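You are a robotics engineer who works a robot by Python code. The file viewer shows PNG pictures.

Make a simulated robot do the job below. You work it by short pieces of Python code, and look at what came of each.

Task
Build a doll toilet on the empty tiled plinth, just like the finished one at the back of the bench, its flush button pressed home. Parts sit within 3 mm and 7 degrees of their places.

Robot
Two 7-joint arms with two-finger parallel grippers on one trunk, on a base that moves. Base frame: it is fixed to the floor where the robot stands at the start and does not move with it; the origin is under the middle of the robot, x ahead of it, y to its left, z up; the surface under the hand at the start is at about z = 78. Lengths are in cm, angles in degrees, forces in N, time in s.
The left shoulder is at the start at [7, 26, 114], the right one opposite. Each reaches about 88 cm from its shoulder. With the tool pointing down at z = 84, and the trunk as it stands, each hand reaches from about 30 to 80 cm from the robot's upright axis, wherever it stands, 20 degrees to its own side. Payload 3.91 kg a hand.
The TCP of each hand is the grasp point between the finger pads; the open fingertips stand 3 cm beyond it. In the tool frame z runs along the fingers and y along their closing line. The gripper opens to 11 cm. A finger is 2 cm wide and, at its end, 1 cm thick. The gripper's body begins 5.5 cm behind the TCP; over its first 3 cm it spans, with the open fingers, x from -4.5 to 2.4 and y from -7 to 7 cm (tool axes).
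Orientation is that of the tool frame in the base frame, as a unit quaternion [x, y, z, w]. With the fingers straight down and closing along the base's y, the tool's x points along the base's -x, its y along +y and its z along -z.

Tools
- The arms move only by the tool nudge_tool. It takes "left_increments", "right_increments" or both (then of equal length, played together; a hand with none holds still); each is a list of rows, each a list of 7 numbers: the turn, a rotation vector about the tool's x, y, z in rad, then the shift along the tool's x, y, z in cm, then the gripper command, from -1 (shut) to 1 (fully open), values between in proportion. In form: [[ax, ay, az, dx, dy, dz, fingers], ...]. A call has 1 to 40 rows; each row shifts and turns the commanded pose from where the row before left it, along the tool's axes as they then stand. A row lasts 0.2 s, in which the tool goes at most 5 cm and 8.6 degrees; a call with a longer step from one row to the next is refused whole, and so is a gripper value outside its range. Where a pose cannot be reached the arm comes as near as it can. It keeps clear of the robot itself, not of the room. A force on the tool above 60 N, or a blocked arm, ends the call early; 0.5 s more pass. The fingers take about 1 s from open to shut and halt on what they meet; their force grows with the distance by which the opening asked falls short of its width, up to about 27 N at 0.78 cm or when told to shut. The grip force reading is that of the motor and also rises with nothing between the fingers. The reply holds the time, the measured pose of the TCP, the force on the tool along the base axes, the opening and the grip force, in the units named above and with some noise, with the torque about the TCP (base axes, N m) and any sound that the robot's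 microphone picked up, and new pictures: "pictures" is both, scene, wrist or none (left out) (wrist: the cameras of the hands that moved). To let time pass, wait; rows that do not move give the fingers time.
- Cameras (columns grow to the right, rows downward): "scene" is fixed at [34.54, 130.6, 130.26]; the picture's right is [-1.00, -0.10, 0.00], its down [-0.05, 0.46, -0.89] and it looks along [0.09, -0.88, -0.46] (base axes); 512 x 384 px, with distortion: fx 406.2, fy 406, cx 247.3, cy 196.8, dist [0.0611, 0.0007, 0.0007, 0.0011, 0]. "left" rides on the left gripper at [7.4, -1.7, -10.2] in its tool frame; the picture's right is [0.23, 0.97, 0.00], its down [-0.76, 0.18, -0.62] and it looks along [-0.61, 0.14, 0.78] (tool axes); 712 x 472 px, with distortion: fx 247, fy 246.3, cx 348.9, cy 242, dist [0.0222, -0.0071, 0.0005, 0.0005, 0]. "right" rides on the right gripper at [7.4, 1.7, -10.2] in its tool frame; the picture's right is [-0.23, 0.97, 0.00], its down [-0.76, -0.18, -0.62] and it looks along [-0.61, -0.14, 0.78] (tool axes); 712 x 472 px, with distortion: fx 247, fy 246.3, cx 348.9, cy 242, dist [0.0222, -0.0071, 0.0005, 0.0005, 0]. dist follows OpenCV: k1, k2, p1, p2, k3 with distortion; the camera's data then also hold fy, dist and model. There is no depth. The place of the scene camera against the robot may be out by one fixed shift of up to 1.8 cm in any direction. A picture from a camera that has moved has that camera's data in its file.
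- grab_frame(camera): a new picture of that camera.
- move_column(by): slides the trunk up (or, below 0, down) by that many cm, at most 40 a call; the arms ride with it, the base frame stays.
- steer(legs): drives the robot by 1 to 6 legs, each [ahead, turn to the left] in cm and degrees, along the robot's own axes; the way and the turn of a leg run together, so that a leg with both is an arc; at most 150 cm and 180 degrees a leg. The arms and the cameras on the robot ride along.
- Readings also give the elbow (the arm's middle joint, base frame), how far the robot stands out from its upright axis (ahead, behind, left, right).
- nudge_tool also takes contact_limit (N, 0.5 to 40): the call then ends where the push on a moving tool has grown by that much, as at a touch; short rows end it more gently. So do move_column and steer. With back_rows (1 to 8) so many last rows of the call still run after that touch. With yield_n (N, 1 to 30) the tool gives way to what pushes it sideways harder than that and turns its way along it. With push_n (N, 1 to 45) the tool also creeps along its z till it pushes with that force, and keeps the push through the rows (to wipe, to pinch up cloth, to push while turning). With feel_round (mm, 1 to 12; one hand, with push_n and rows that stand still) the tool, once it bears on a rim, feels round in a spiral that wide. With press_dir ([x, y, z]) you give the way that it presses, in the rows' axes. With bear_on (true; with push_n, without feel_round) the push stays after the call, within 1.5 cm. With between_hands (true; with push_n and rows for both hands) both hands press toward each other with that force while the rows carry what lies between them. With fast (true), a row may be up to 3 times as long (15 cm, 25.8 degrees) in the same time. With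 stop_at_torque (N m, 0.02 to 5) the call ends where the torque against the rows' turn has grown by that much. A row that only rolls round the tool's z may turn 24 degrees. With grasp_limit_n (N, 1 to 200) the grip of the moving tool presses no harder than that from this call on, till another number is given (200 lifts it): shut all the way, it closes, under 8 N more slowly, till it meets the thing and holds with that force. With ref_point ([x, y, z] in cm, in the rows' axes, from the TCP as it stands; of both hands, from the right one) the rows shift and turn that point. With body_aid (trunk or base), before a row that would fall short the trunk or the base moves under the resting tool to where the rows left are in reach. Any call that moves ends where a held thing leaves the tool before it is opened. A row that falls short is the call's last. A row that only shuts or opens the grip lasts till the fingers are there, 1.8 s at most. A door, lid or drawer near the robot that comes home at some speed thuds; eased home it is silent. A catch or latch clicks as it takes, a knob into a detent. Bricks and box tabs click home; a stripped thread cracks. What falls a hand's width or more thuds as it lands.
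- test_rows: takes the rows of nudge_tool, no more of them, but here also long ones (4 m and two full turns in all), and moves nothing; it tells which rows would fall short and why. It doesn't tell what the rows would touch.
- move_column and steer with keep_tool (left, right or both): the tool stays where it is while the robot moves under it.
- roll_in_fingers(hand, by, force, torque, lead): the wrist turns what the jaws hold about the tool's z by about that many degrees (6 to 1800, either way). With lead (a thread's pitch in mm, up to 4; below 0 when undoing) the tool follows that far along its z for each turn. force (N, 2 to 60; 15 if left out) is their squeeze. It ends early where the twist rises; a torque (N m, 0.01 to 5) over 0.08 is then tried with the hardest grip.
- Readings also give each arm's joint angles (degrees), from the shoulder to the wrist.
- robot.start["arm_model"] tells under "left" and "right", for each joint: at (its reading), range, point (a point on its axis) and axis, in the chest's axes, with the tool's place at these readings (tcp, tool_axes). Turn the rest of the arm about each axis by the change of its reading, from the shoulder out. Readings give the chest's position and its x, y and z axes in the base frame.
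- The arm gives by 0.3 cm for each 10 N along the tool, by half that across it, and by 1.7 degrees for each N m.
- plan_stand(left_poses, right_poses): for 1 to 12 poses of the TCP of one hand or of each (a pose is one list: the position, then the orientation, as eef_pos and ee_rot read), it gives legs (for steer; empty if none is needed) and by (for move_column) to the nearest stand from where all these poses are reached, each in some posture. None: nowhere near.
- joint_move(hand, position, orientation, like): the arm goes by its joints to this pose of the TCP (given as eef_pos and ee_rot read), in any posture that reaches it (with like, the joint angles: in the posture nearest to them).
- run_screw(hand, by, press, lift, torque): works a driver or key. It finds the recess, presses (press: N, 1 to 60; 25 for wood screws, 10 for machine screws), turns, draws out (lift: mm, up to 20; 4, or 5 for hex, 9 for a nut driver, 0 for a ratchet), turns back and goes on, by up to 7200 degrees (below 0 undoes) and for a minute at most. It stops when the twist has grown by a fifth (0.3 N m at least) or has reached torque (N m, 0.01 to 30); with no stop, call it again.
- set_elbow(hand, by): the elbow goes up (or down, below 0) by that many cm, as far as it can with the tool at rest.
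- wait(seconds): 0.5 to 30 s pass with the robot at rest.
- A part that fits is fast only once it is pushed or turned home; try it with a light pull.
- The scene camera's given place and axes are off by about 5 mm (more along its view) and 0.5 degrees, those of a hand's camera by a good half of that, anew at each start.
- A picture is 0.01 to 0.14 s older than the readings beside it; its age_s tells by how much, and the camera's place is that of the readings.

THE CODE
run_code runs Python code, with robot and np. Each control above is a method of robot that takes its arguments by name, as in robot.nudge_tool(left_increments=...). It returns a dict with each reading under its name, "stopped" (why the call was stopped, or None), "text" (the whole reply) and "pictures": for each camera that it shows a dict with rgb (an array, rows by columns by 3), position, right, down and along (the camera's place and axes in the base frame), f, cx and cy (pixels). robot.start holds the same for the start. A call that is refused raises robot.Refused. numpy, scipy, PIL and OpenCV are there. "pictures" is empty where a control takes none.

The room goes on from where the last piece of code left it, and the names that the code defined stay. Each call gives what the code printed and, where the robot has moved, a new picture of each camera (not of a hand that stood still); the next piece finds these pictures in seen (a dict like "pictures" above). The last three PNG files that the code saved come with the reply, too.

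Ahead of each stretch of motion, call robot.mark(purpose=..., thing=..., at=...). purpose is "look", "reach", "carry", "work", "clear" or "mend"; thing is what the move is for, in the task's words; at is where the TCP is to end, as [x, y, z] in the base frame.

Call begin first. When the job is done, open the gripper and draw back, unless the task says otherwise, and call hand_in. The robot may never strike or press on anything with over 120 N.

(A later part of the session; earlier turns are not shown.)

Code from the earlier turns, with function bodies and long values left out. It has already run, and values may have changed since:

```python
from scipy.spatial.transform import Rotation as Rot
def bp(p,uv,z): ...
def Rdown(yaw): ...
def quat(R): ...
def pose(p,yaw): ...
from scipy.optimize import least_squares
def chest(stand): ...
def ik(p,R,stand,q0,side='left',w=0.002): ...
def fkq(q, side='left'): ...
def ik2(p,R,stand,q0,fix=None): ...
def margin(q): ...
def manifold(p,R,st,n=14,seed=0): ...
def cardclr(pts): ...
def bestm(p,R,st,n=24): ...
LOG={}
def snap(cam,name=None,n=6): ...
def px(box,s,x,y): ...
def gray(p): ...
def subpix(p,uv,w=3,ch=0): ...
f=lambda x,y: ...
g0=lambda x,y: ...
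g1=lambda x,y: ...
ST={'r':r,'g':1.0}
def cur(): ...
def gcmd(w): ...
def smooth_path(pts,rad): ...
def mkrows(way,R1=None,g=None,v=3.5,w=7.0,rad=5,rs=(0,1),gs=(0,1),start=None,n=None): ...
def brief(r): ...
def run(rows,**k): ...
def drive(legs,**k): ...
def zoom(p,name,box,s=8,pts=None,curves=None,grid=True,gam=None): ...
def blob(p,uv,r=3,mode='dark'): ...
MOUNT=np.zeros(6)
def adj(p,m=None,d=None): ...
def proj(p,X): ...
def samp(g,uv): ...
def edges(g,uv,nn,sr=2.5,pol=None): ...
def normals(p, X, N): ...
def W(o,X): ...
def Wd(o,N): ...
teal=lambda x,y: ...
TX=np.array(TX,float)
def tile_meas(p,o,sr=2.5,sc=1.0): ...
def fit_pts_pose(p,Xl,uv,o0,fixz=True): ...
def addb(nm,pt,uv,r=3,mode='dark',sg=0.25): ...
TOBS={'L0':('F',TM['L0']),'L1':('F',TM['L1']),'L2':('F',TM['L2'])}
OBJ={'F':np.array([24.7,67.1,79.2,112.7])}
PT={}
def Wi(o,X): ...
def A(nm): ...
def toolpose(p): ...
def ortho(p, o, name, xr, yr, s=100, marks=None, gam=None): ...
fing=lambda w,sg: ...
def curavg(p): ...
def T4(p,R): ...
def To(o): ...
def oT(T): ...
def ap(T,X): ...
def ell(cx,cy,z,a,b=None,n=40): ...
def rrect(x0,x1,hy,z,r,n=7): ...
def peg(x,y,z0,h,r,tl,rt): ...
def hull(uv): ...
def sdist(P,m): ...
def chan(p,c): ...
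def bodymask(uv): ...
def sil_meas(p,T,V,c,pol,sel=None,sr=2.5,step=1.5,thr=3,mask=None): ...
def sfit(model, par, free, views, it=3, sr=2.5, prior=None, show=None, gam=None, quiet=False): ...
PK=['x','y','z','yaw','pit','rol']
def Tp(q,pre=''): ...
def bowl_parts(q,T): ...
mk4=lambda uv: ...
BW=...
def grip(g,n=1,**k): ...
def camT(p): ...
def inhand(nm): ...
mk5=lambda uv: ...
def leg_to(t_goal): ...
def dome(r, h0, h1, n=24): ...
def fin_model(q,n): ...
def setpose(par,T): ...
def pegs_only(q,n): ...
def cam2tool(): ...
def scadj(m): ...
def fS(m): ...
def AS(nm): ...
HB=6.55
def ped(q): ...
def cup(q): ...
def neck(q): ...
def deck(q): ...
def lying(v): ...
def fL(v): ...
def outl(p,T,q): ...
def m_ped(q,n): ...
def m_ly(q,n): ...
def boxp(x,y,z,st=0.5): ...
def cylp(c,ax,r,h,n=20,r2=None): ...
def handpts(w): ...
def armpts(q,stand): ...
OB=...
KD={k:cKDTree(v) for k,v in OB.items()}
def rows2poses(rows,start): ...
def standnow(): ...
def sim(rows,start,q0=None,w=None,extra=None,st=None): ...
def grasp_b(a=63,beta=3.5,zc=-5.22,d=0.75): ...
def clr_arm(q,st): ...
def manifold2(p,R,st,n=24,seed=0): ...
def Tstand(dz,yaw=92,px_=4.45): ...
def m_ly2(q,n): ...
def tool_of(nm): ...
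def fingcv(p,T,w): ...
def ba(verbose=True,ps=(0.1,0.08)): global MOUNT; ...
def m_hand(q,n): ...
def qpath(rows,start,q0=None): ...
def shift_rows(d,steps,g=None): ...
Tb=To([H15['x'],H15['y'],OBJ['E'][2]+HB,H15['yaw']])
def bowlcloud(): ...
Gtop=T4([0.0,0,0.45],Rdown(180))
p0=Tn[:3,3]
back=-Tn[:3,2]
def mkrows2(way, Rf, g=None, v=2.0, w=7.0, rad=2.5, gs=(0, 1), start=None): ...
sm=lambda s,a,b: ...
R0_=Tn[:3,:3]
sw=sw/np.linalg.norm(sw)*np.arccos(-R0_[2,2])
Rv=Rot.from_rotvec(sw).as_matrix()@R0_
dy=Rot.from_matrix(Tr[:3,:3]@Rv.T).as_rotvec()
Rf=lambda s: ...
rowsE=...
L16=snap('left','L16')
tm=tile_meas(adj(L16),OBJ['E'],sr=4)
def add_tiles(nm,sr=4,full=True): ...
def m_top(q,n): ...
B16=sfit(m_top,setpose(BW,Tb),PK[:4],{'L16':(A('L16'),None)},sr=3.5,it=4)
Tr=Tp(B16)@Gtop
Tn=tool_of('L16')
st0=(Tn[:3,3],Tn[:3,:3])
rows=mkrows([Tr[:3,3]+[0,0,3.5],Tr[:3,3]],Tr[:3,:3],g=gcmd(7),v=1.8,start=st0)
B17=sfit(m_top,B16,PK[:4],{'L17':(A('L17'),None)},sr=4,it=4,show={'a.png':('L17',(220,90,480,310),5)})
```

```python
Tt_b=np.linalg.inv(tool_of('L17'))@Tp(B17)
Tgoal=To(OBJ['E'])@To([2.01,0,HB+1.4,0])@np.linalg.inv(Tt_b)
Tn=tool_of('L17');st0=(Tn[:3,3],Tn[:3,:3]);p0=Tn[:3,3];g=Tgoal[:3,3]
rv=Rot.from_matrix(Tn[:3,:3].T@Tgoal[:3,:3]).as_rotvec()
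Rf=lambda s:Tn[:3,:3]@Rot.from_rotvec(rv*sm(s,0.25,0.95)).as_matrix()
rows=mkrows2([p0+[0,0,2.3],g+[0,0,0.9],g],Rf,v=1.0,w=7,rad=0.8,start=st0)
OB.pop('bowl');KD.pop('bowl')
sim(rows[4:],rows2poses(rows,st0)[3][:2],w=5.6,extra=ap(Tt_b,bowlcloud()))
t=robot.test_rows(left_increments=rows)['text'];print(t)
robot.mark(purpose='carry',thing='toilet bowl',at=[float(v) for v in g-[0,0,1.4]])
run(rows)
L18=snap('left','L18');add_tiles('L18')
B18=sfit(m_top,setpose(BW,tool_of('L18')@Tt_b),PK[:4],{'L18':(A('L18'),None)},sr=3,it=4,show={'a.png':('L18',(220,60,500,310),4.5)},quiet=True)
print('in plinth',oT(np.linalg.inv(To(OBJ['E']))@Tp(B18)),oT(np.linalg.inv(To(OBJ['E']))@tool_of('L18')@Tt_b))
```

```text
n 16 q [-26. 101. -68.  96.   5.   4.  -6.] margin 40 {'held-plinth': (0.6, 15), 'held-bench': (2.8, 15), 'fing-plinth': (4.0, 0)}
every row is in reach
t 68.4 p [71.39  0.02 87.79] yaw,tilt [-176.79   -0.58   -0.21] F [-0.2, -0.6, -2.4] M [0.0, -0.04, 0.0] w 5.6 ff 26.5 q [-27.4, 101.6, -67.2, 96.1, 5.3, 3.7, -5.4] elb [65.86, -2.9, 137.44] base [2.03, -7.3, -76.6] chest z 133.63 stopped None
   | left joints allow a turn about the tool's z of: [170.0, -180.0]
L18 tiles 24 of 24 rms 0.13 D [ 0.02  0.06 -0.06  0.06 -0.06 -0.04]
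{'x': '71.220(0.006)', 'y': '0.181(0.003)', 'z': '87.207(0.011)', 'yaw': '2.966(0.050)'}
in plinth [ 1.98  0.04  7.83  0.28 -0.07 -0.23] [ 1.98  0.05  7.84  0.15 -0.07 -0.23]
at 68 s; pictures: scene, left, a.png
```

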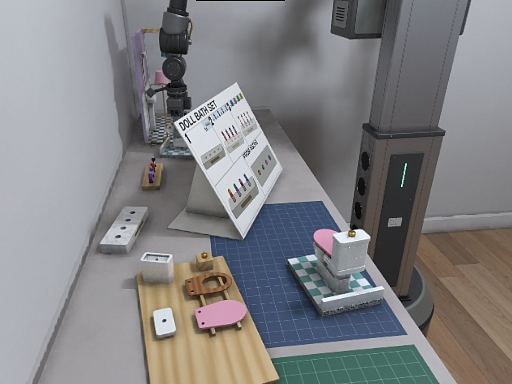

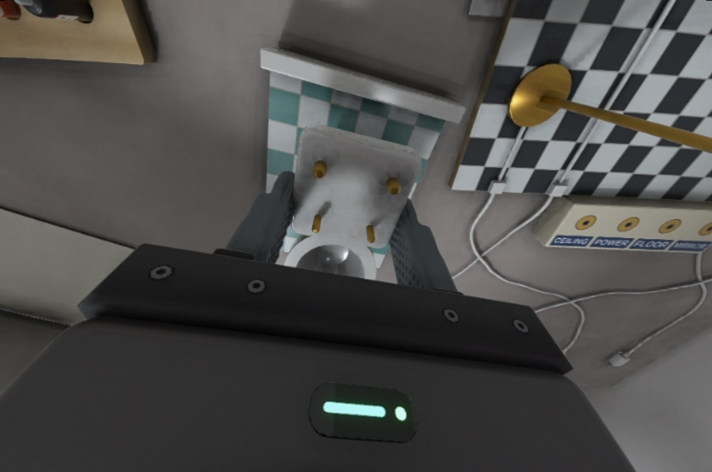

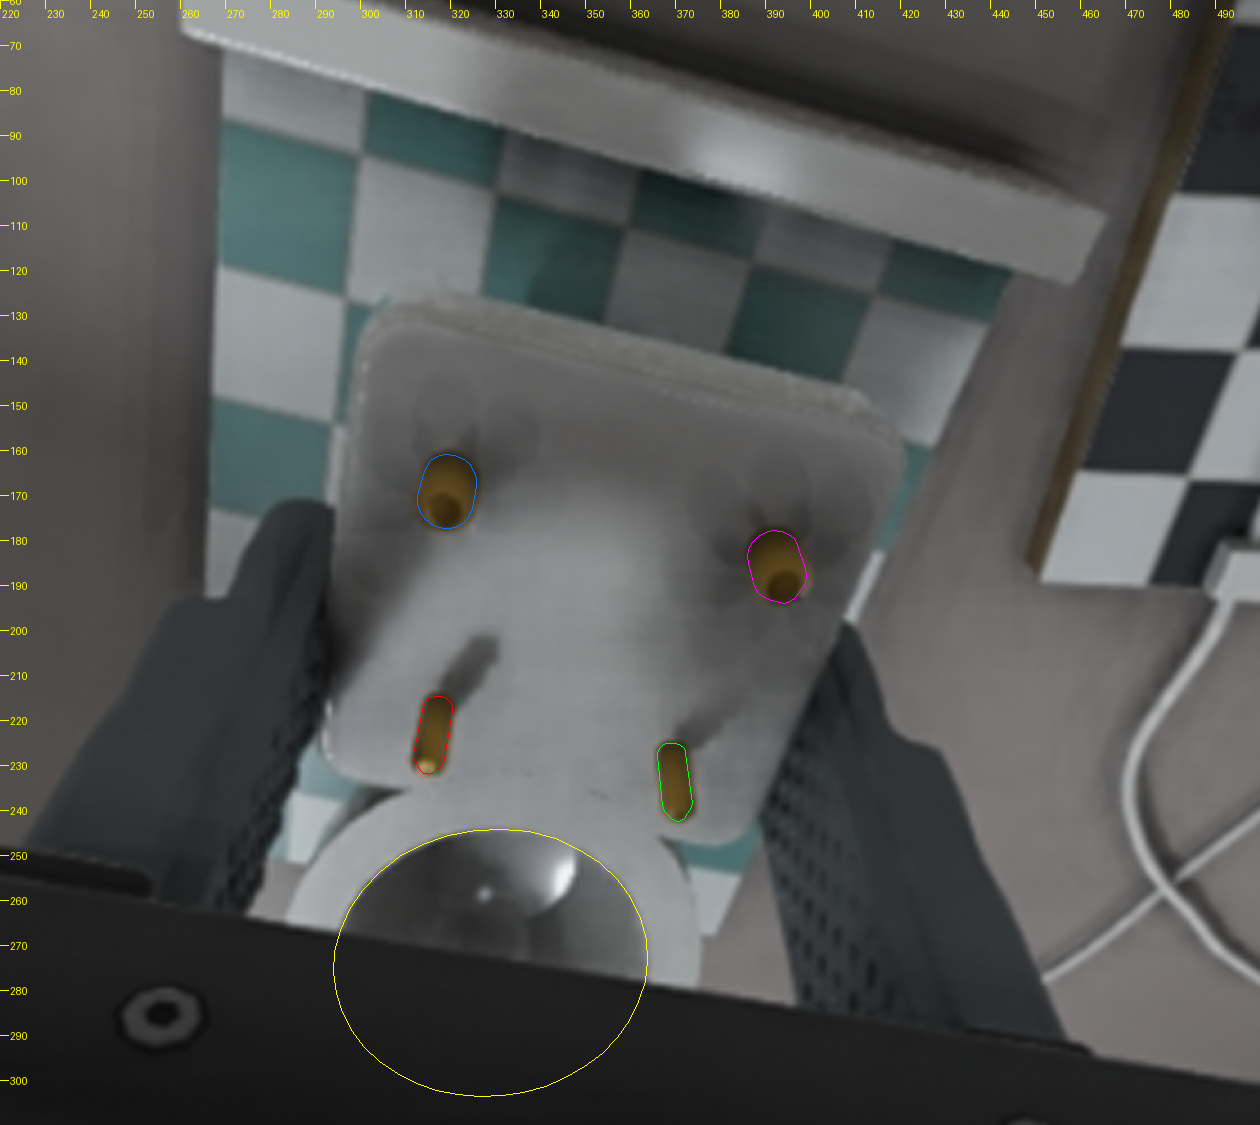

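```python
run(shift_rows([0.03,-0.01,-1.5],[0.3,0.25,0.2,0.2,0.2,0.15,0.1,0.1]),contact_limit=6)
L19=snap('left','L19');add_tiles('L19',full=False)
B19=sfit(m_top,setpose(BW,tool_of('L19')@Tt_b),PK[:4],{'L19':(A('L19'),None)},sr=3,it=4,show={'a.png':('L19',(220,60,500,310),4.5)},quiet=True)
print('in plinth',oT(np.linalg.inv(To(OBJ['E']))@Tp(B19)),oT(np.linalg.inv(To(OBJ['E']))@tool_of('L19')@Tt_b))
```

```text
t 70.3 p [71.3   0.12 86.39] yaw,tilt [-176.79   -0.58   -0.21] F [0.0, -0.6, 1.6] M [-0.06, 0.05, 0.02] w 5.6 ff 26.7 q [-27.1, 99.3, -65.9, 94.2, 3.5, 3.7, -6.2] elb [66.05, -1.87, 136.06] base [2.03, -7.3, -76.6] chest z 133.72 stopped None
   | left joints allow a turn about the tool's z of: [170.0, -180.0]
L19 tiles 27 of 28 rms 0.14 D [ 0.01 -0.02  0.02  0.04 -0.04 -0.  ]
{'x': '71.172(0.006)', 'y': '0.168(0.003)', 'z': '85.877(0.011)', 'yaw': '3.027(0.049)'}
in plinth [ 1.93  0.03  6.5   0.34 -0.04 -0.3 ] [ 1.93  0.04  6.51  0.2  -0.04 -0.3 ]
at 70 s; pictures: scene, left, a.png
```

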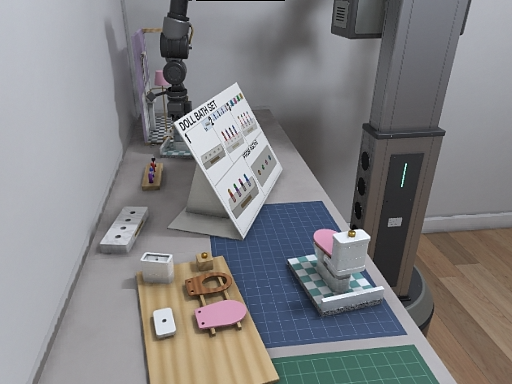

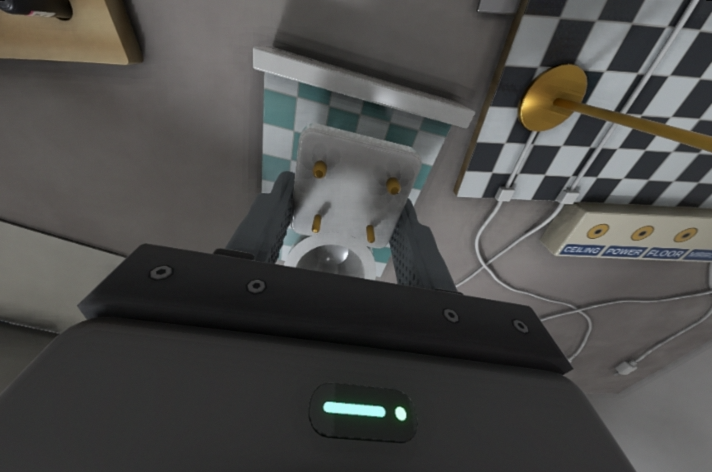

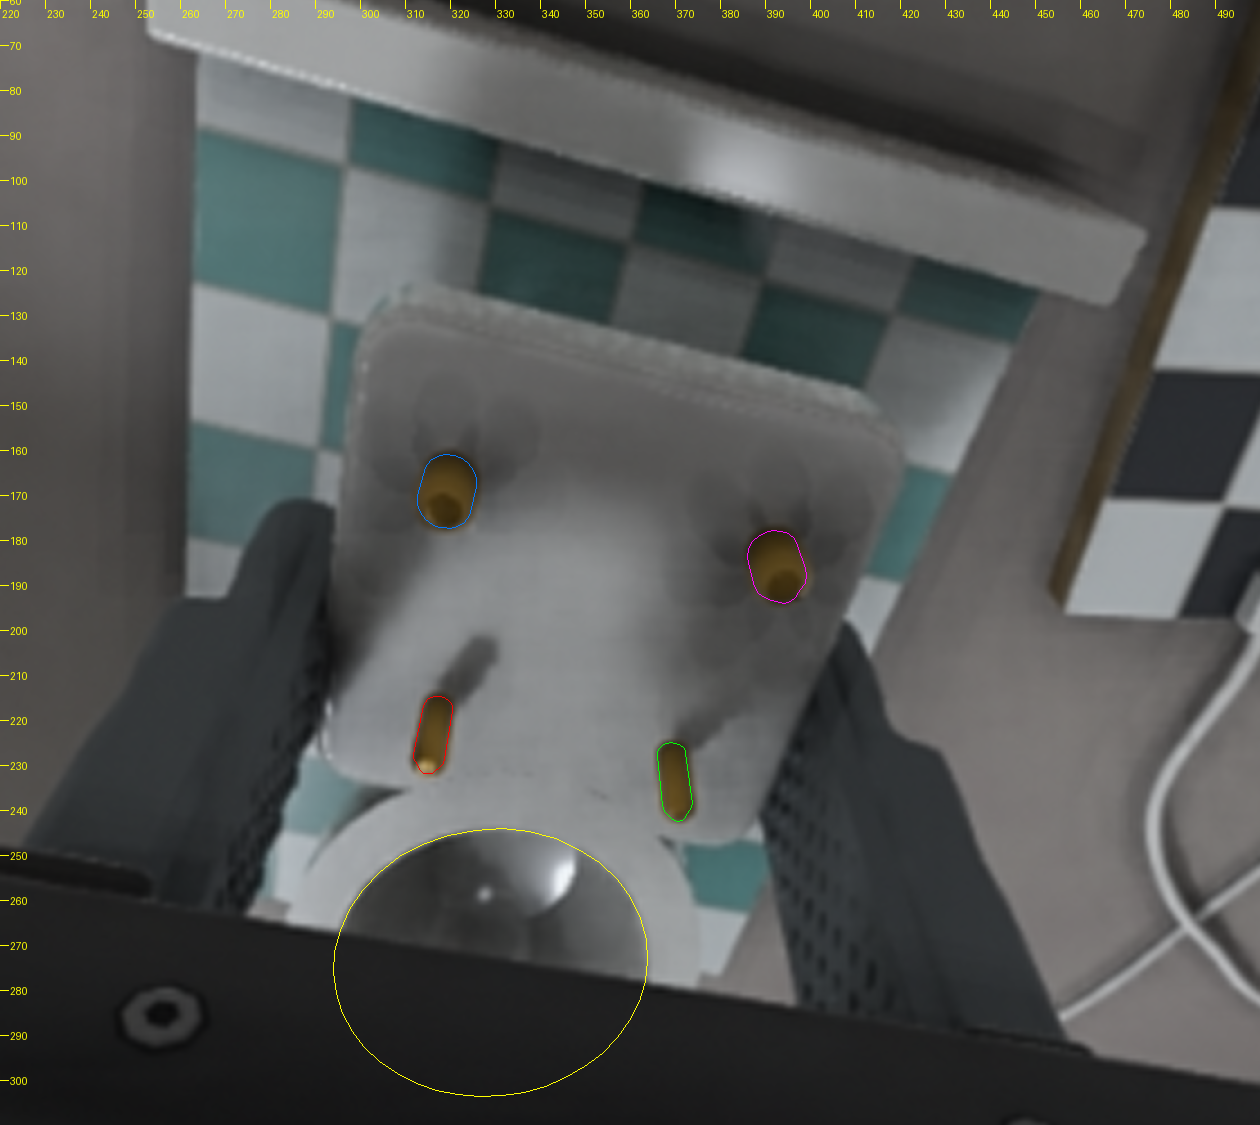

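```python
robot.mark(purpose='clear',thing='toilet bowl',at=[66,1,112.5])
run([[0,0,0,0,0,0,gcmd(w)] for w in(5.4,6.2,7.2)])
L20=snap('left','L20');add_tiles('L20',full=False)
B20=sfit(m_top,B19,PK[:4],{'L20':(A('L20'),None)},sr=3,it=3,quiet=True)
print('in plinth',oT(np.linalg.inv(To(OBJ['E']))@Tp(B20)))
Tn=tool_of('L20');st0=(Tn[:3,3],Tn[:3,:3]);p0=Tn[:3,3]
rows=mkrows([p0+[0,0,10],(67,-2,112.5)],Rdown(-160),g=gcmd(7.5),v=3.5,rad=6,rs=(0.45,1),start=st0)
sim(rows,st0);t=robot.test_rows(left_increments=rows)['text'];print(t)
if t.startswith('every'):
    run(rows);L21=snap('left','L21')
    zoom(L21,'a.png',(250,0,430,180),6)
```

```text
t 71.7 p [71.33  0.13 86.27] yaw,tilt [-177.14   -0.46    0.01] F [0.4, 0.7, -0.2] M [0.0, 0.01, 0.03] w 7.19 ff 0.1 q [-27.1, 99.1, -65.4, 94.0, 2.8, 3.7, -6.6] elb [65.89, -2.1, 135.77] base [2.03, -7.3, -76.6] chest z 133.71 stopped None
   | left joints allow a turn about the tool's z of: [170.0, -180.0]
L20 tiles 21 of 23 rms 0.13 D [ 0.03 -0.03 -0.02 -0.09 -0.12 -0.01]
{'x': '71.163(0.006)', 'y': '0.137(0.003)', 'z': '85.930(0.011)', 'yaw': '2.675(0.051)'}
in plinth [ 1.92  0.    6.56 -0.01 -0.04 -0.3 ]
n 10 q [-19. 140. -88. 123.  19.  16.  13.] margin 7 {}
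every row is in reach
t 74.3 p [ 67.    -2.13 112.49] yaw,tilt [-159.96   -0.27   -0.19] F [0.5, -0.2, -0.2] M [-0.01, -0.02, 0.01] w 7.47 ff 0.0 q [-19.8, 140.1, -88.6, 123.1, 19.9, 15.3, 13.3] elb [56.77, -10.97, 158.8] base [2.03, -7.3, -76.6] chest z 133.82 stopped None
   | left joints allow a turn about the tool's z of: [190.0, -160.0]
at 74 s; pictures: scene, left, a.png
```

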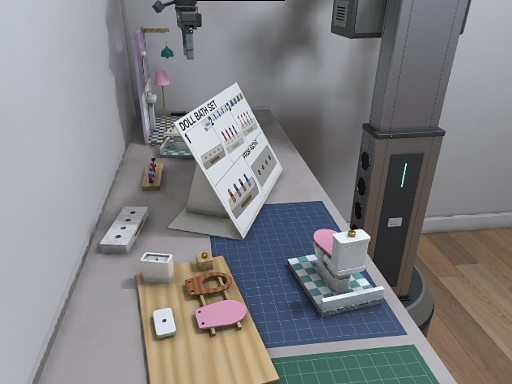

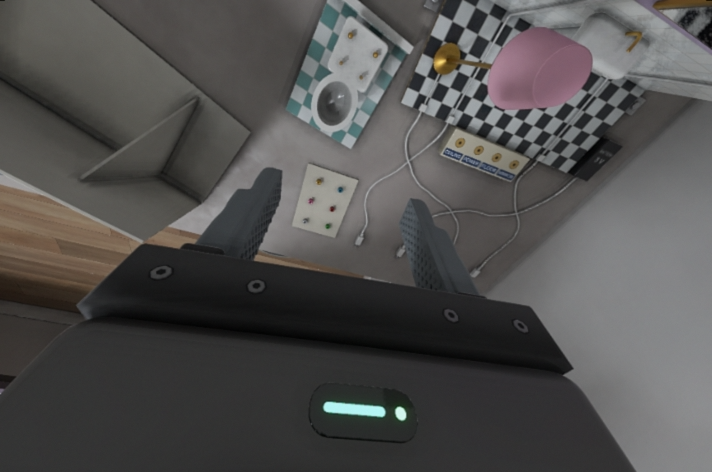

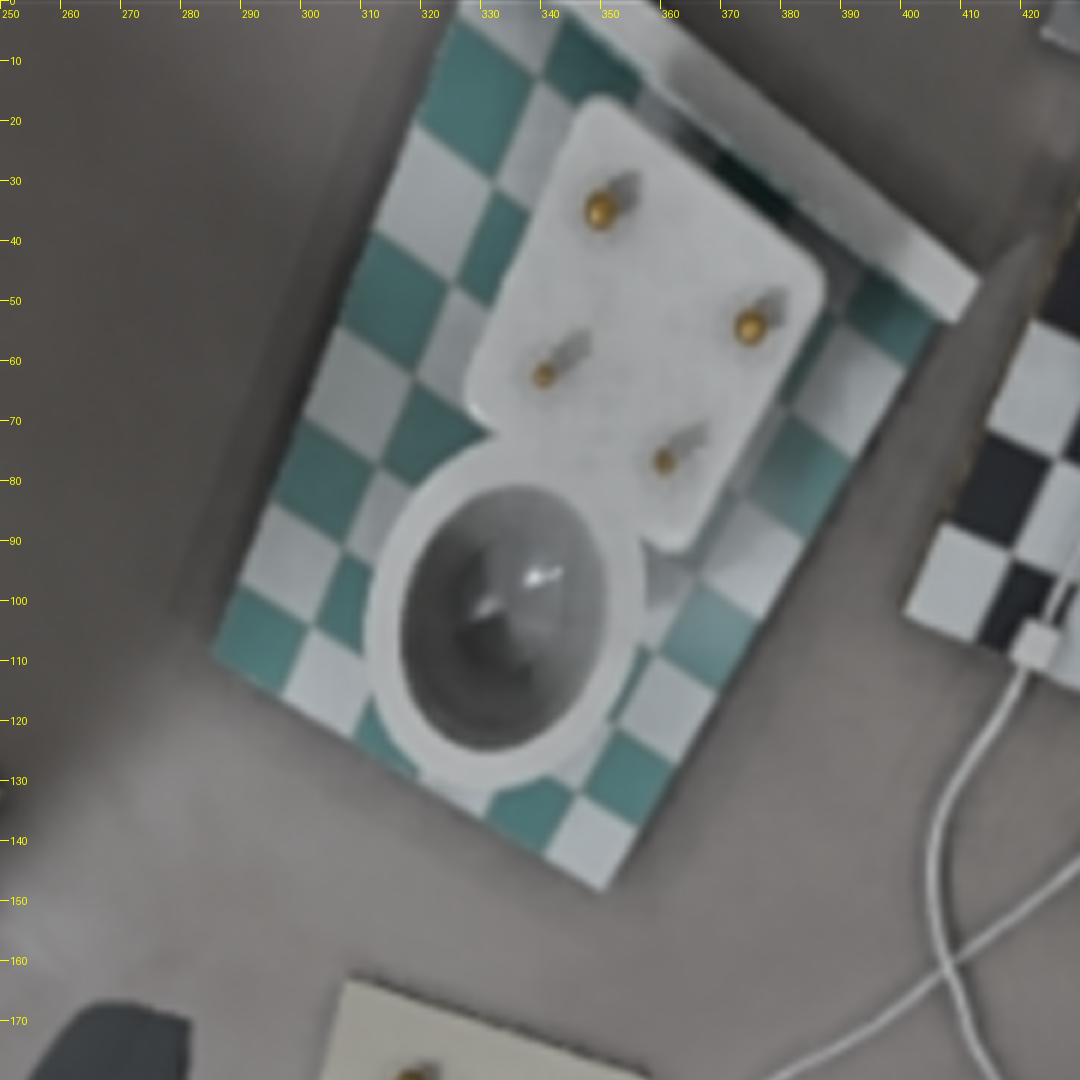

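```python
add_tiles('L21')
B21=sfit(m_top,dict(B20,pit=0,rol=0),PK[:4],{'L21':(A('L21'),None)},sr=3,it=3,quiet=True);print('in plinth',oT(np.linalg.inv(To(OBJ['E']))@Tp(B21)))
for k in('seatA','seatB','lidA','lidB','clid','cist','tr1','tr2','tr3','tr4'): print(k,PT[k])
def pairpose(a,b):
    m=(PT[a]+PT[b])/2;d=PT[b]-PT[a];return np.r_[m,np.degrees(np.arctan2(d[1],d[0]))-90]
oS=pairpose('seatA','seatB');oL=pairpose('lidA','lidB');print(oS,oL)
ortho(A('L3'),oS,'a.png',(-9.5,2),(-6.5,5),90,gam=(0,190))
ortho(A('L6'),oS,'b.png',(-9.5,2),(-6.5,12.5),60)
zoom(LOG['S0'],'c.png',(175,245,255,330),14)
```

```text
L21 tiles 71 of 72 rms 0.12 D [ 0.08 -0.1   0.01 -0.07 -0.11 -0.01]
{'x': '71.146(0.009)', 'y': '0.096(0.009)', 'z': '85.640(0.052)', 'yaw': '2.466(0.126)'}
in plinth [ 1.92 -0.02  6.24 -0.23  0.    0.  ]
seatA [51.79 71.87 80.03]
seatB [50.66 74.43 80.01]
lidA [48.24 79.49 79.99]
lidB [47.12 82.06 80.  ]
clid [53.69 82.01 79.95]
cist [58.33 69.98 83.33]
tr1 [50.55 97.53 78.73]
tr2 [34.12 90.29 78.63]
tr3 [47.16 61.   78.7 ]
tr4 [63.54 68.41 78.71]
[51.23 73.15 80.02 23.89] [47.68 80.78 79.99 23.61]
at 74 s; pictures: a.png, b.png, c.png
```

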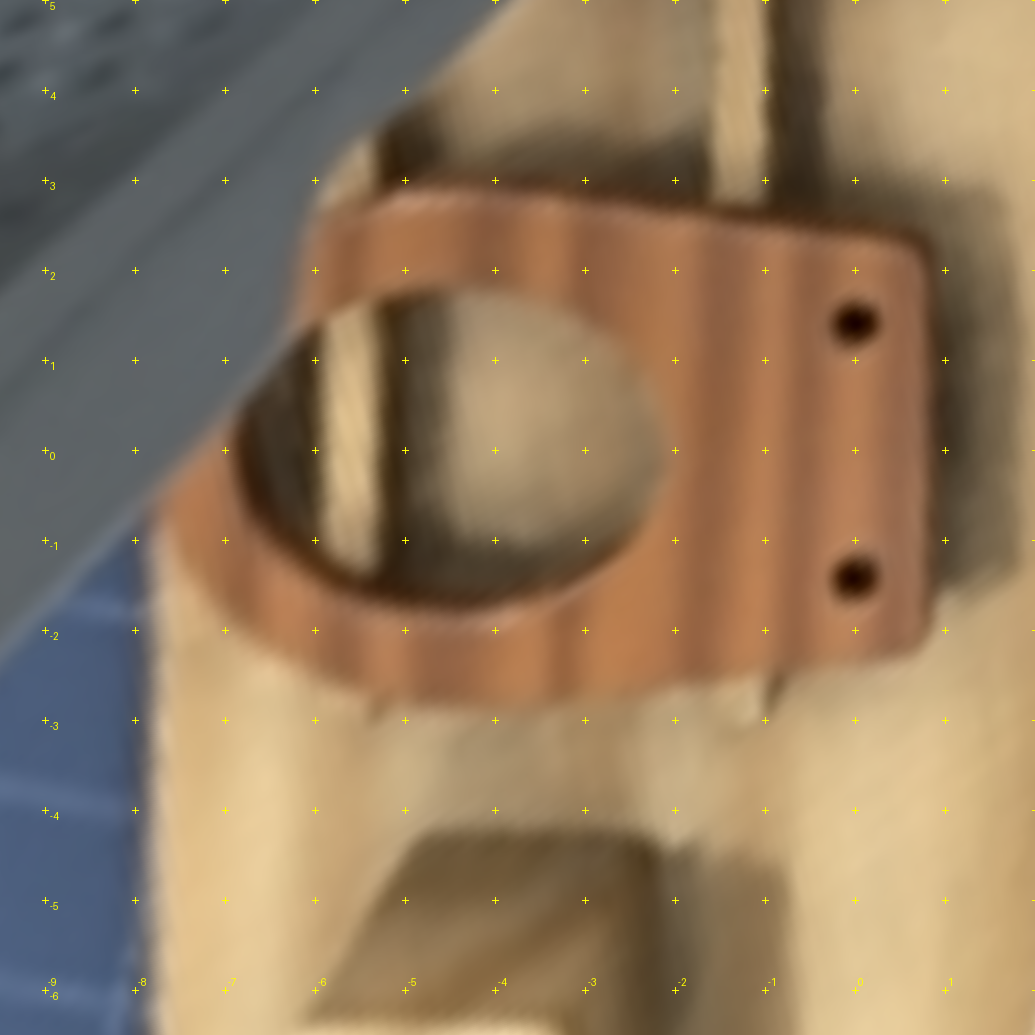

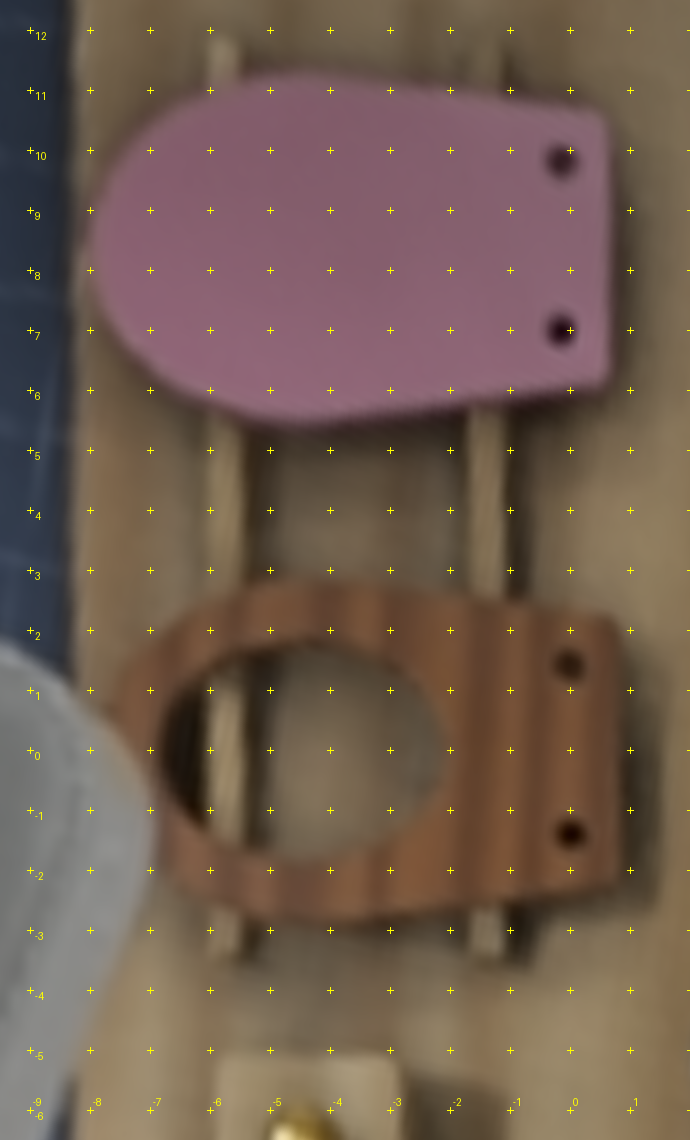

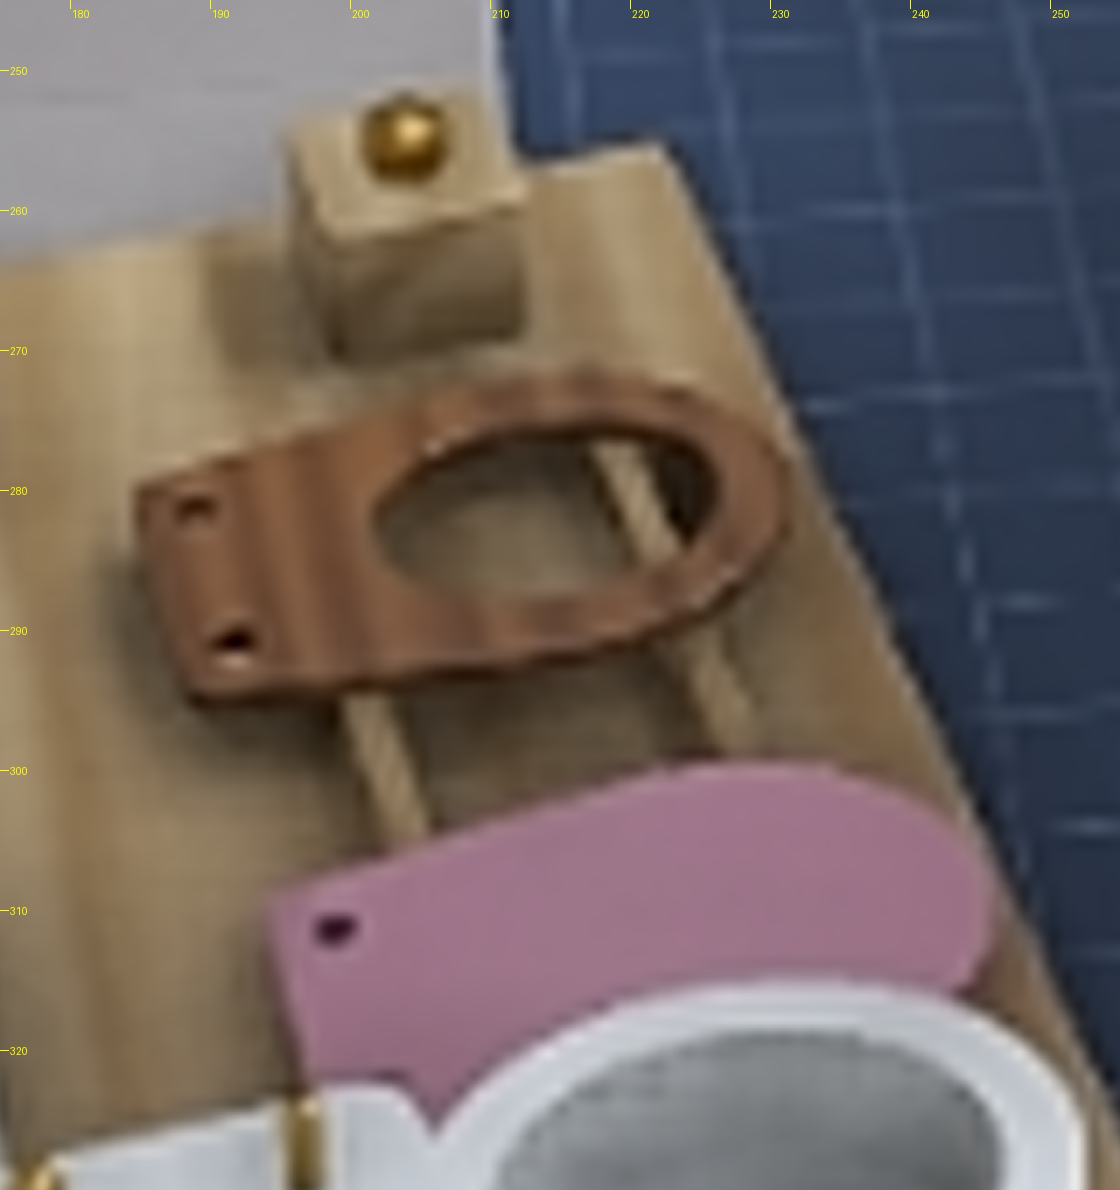

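```python
Ts=To(oS)@T4([-4.05,0,2.35],Rdown(180))
robot.mark(purpose='reach',thing='toilet seat',at=[float(v) for v in Ts[:3,3]])
drive([[-74,0]])
L22=snap('left','L22')
def add_holes(nm,keys):
    for pt in keys:
        p=A(nm);u=proj(p,PT[pt])[0];rad={'clid':0.36,'cist':0.3}.get(pt,0.26)*247/np.linalg.norm(PT[pt]-p['position'])*1.15+1.2
        c=blob(LOG[nm],u,rad+1,'dark');c=addb(nm,pt,c,rad,'dark');print(pt,(c-u).round(1),end=' ')
    print()
add_holes('L22',['seatA','seatB','lidA','lidB','clid','cist'])
st0=curavg(L22)
rows=mkrows([Ts[:3,3]+[0,0,14],Ts[:3,3]+[0,0,6]],Ts[:3,:3],g=gcmd(6.9),v=3.5,rad=7,start=st0)
t=robot.test_rows(left_increments=rows)['text'];print(t);sim(rows,st0)
if t.startswith('every'):
    run(rows);L23=snap('left','L23');add_holes('L23',['seatA','seatB','lidA','lidB','clid'])
    zoom(L23,'a.png',(190,80,500,290),4.5)
```

```text
t 78.2 p [ 49.71  70.12 112.44] yaw,tilt [-160.08   -0.27   -0.19] F [-0.6, 0.1, -0.2] M [-0.03, 0.01, -0.04] w 7.47 ff 0.1 q [-19.9, 140.1, -88.4, 123.1, 19.8, 15.3, 13.4] elb [39.62, 60.99, 158.97] base [-15.6, 65.05, -76.5] chest z 133.83 stopped None
seatA [0.3 1.4] seatB [0.2 1.7] lidA [0.4 1.6] lidB [0.4 1.7] clid [0.6 2.3] cist [-0.   1.7] 
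every row is in reach
n 9 q [-27. 103. -69. 109.   6.  -7.  14.] margin 9 {}
t 80.9 p [47.62 71.34 88.29] yaw,tilt [-156.35   -0.15    0.38] F [0.2, 0.2, -0.3] M [0.02, 0.0, -0.01] w 6.9 ff 0.1 q [-24.8, 102.7, -69.8, 109.1, 4.9, -7.8, 14.0] elb [48.9, 69.47, 138.08] base [-15.59, 65.0, -76.5] chest z 133.79 stopped None
   | left joints allow a turn about the tool's z of: [190.0, -160.0]
seatA [-1.3  1.5] seatB [-1.1  1.4] lidA [-0.8  1.7] lidB [-0.8  2.3] Traceback (most recent call last):
  File "code52", line 16, in <module>
    run(rows);L23=snap('left','L23');add_holes('L23',['seatA','seatB','lidA','lidB','clid'])
                                     ~~~~~~~~~^^^^^^^^^^^^^^^^^^^^^^^^^^^^^^^^^^^^^^^^^^^^^^
  File "code52", line 9, in add_holes
    c=blob(LOG[nm],u,rad+1,'dark');c=addb(nm,pt,c,rad,'dark');print(pt,(c-u).round(1),end=' ')
  File "code13", line 23, in blob
    ys,xs=np.mgrid[max(0,y0-k):y0+k+1,x0-k:x0+k+1];v=g[ys,xs];d=np.hypot(xs-c[0],ys-c[1])
          ~~~~~~~~^^^^^^^^^^^^^^^^^^^^^^^^^^^^^^^^
ValueError: negative dimensions are not allowed
at 81 s; pictures: scene, right, left
```

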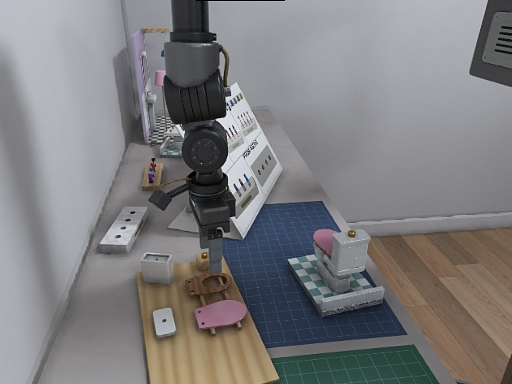

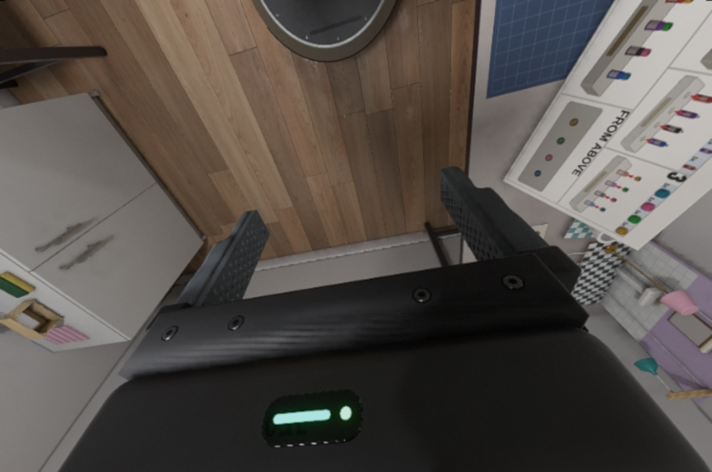

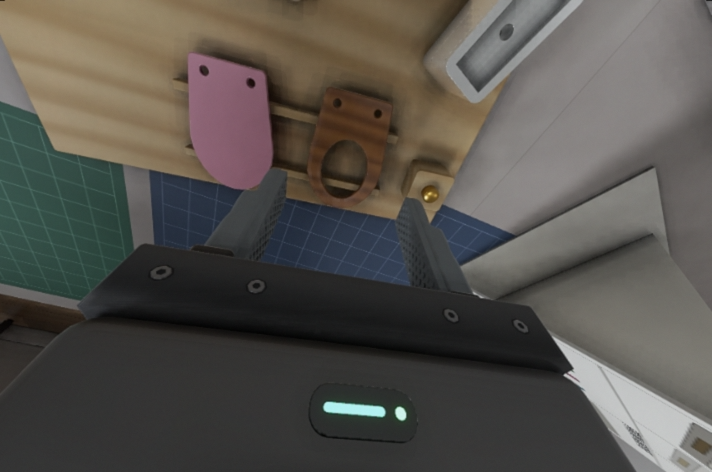

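```python
add_holes('L23',['cist']);ba(False);print(MOUNT,LOG['L23']['D'],LOG['L22']['D'])
oS=pairpose('seatA','seatB');oL=pairpose('lidA','lidB');print(oS,oL,PT['tr3'])
def plate(q,z): return np.vstack([ell(q['ec'],0,z,q['oa'],q['ob'],60),rrect(q['bk']-0.8,q['bk'],q['bw'],z,0.15,3)])
def lid_parts(q,T): return [(T,ell(0,s*q['hy'],0,q['hr'],n=24),'r',1,None) for s in(1,-1)]+[(T,np.vstack([plate(q,-0.03),plate(q,-q['th'])]),'bg',-1,None)]
def seat_parts(q,T): return [(T,ell(0,s*q['hy'],0,q['hr'],n=24),'r',1,None) for s in(1,-1)]+[(T,np.vstack([plate(q,-0.03),plate(q,-q['th'])]),'gr',1,None)]
LD=dict(zip(PK,list(oL)+[0,0]),hy=1.414,hr=0.24,ec=-4.3,oa=3.6,ob=2.9,bk=0.8,bw=2.2,th=0.43)
fm=lambda uv:~(((uv[:,0]<292)&(uv[:,1]>166))|((uv[:,0]>395)&(uv[:,1]>196)))
VW={'L23':(A('L23'),fm),'L22':(A('L22'),None),'L2':(A('L2'),None),'L6':(A('L6'),lambda uv:uv[:,1]<128),'L3':(A('L3'),lambda uv:uv[:,1]<197),'S0':(AS('S0'),lambda uv:uv[:,1]<314)}
LD=sfit(lambda q,n:lid_parts(q,Tp(q)),LD,PK[:4]+['hy','hr','oa','ob','bk','bw'],{k:v for k,v in VW.items() if k!='S0'},show={'a.png':('L23',(175,40,290,200),7)},quiet=True)
SE=dict(LD,**dict(zip(PK,list(oS)+[0,0])))
SE=sfit(lambda q,n:seat_parts(q,Tp(q)),SE,PK[:4]+['hy','hr','oa','ob','bk','bw'],{k:v for k,v in VW.items() if k!='S0'},show={'b.png':('L23',(295,75,460,225),7)},quiet=True)
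zoom(LOG['L23'],'c.png',(160,40,420,210),5,gam=(0,170))
```

```text
cist [ 0.7 -0.7] 
[-0.32 -0.05 -0.12  0.27  0.32 -0.02] [ 0.07 -0.12  0.14  0.05 -0.07  0.1 ] [ 0.09 -0.01 -0.02 -0.01 -0.06 -0.06]
[51.19 73.15 80.05 23.79] [47.65 80.75 80.   23.84] [47.13 60.99 78.75]
{'x': '47.666(0.005)', 'y': '80.750(0.004)', 'z': '80.077(0.008)', 'yaw': '23.636(0.059)', 'hy': '1.390(0.005)', 'hr': '0.255(0.004)', 'oa': '3.530(0.017)', 'ob': '2.853(0.004)', 'bk': '0.750(0.005)', 'bw': '2.238(0.005)'}
{'x': '51.186(0.006)', 'y': '73.174(0.004)', 'z': '80.136(0.014)', 'yaw': '23.773(0.063)', 'hy': '1.395(0.006)', 'hr': '0.254(0.004)', 'oa': '3.538(0.012)', 'ob': '2.850(0.004)', 'bk': '0.738(0.006)', 'bw': '2.249(0.005)'}
at 81 s; pictures: a.png, b.png, c.png
```

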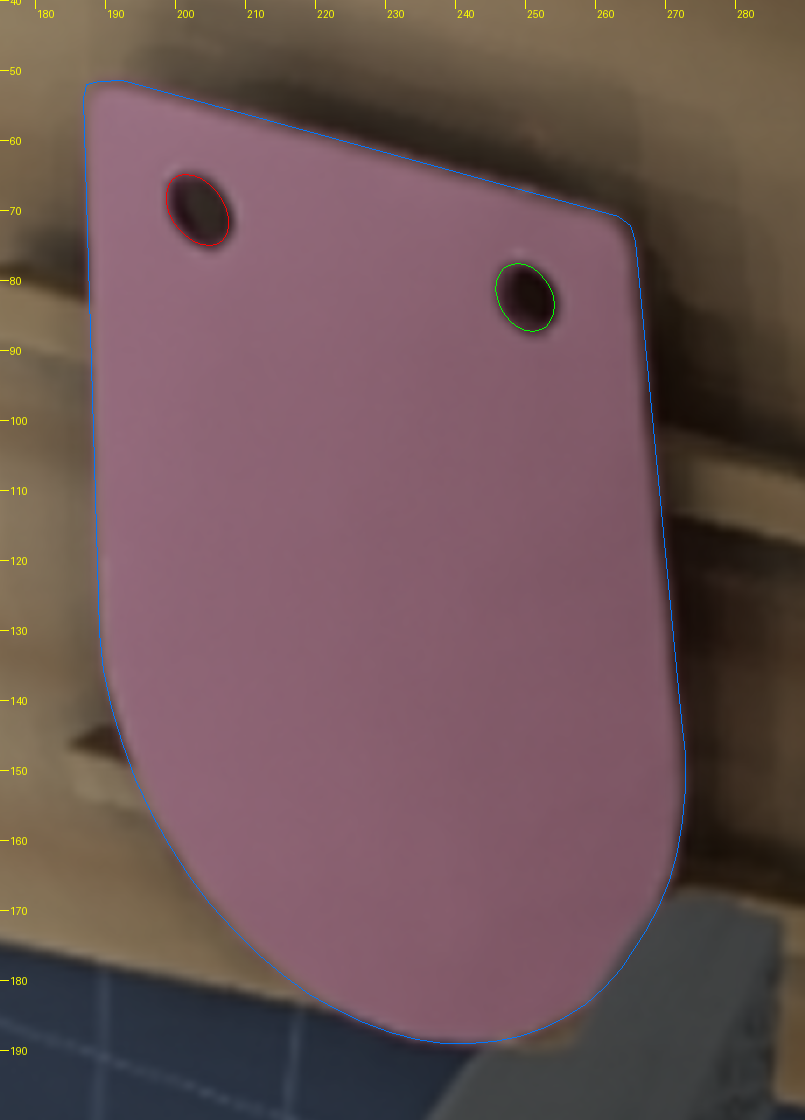

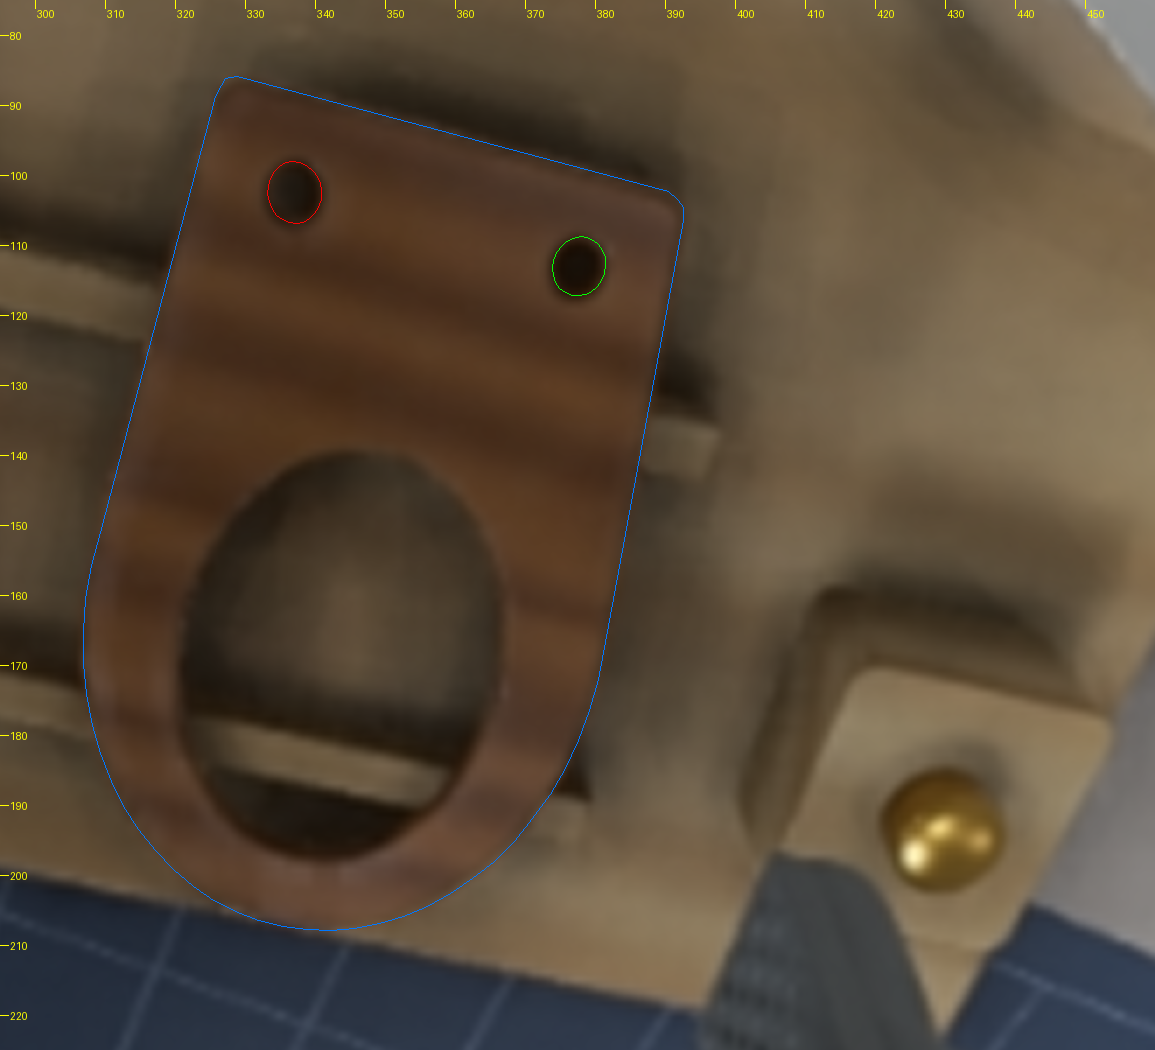

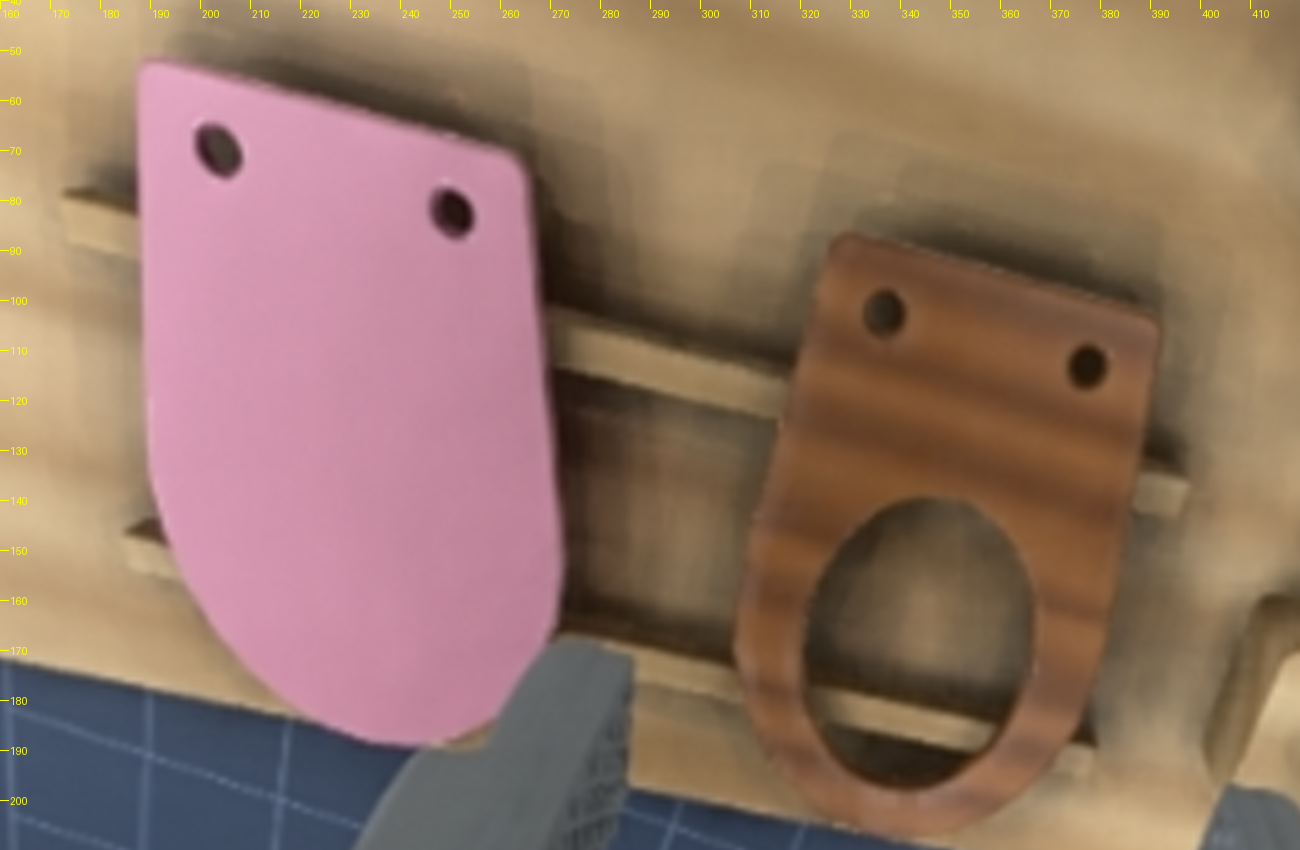

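```python
oS=np.array([SE[k] for k in PK[:4]]);oS[2]=80.08
print('rails',Wi(oS,bp(A('L23'),[(330,179),(330,185.5),(300,111),(300,119.5)],79.63)))
print('block',Wi(oS,bp(A('L23'),[(411,160),(400.5,190)],78.75)))
Ts=To(oS)@T4([-4.0,0,2.28],Rdown(180))
def st_of(nm):
    T=tool_of(nm);return (T[:3,3],T[:3,:3])
rows=mkrows([Ts[:3,3]+[0,0,3.5],Ts[:3,3]],Ts[:3,:3],g=gcmd(6.7),v=1.6,start=st_of('L23'))
run(rows)
L24=snap('left','L24');add_holes('L24',['seatA','seatB','lidA','lidB']);ba(False)
print('tool in seat',(np.linalg.inv(To(oS))@tool_of('L24'))[:3,3],LOG['L24']['D'])
zoom(L24,'a.png',(240,90,470,280),6,gam=(0,170))
```

```text
rails [[-5.6   0.9  -0.45]
 [-6.16  0.8  -0.45]
 [-1.16  3.79 -0.45]
 [-1.7   3.74 -0.45]]
block [[-2.91 -5.23 -1.33]
 [-5.62 -5.34 -1.33]]
t 82.5 p [47.63 71.67 82.4 ] yaw,tilt [-155.99    0.11   -0.02] F [-0.1, -0.9, -0.3] M [0.01, -0.02, 0.0] w 6.66 ff 0.1 q [-23.6, 93.0, -66.3, 100.2, 0.0, -7.4, 11.9] elb [48.61, 72.1, 132.58] base [-15.44, 64.4, -76.8] chest z 133.79 stopped None
   | left joints allow a turn about the tool's z of: [180.0, -160.0]
seatA [-0.5 -0.6] seatB [-0.1 -0. ] lidA [1.  0.6] lidB [1.8 3.4] 
tool in seat [-3.88  0.07  2.37] [-0.01 -0.08  0.27  0.01  0.03 -0.07]
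at 83 s; pictures: scene, left, a.png
```

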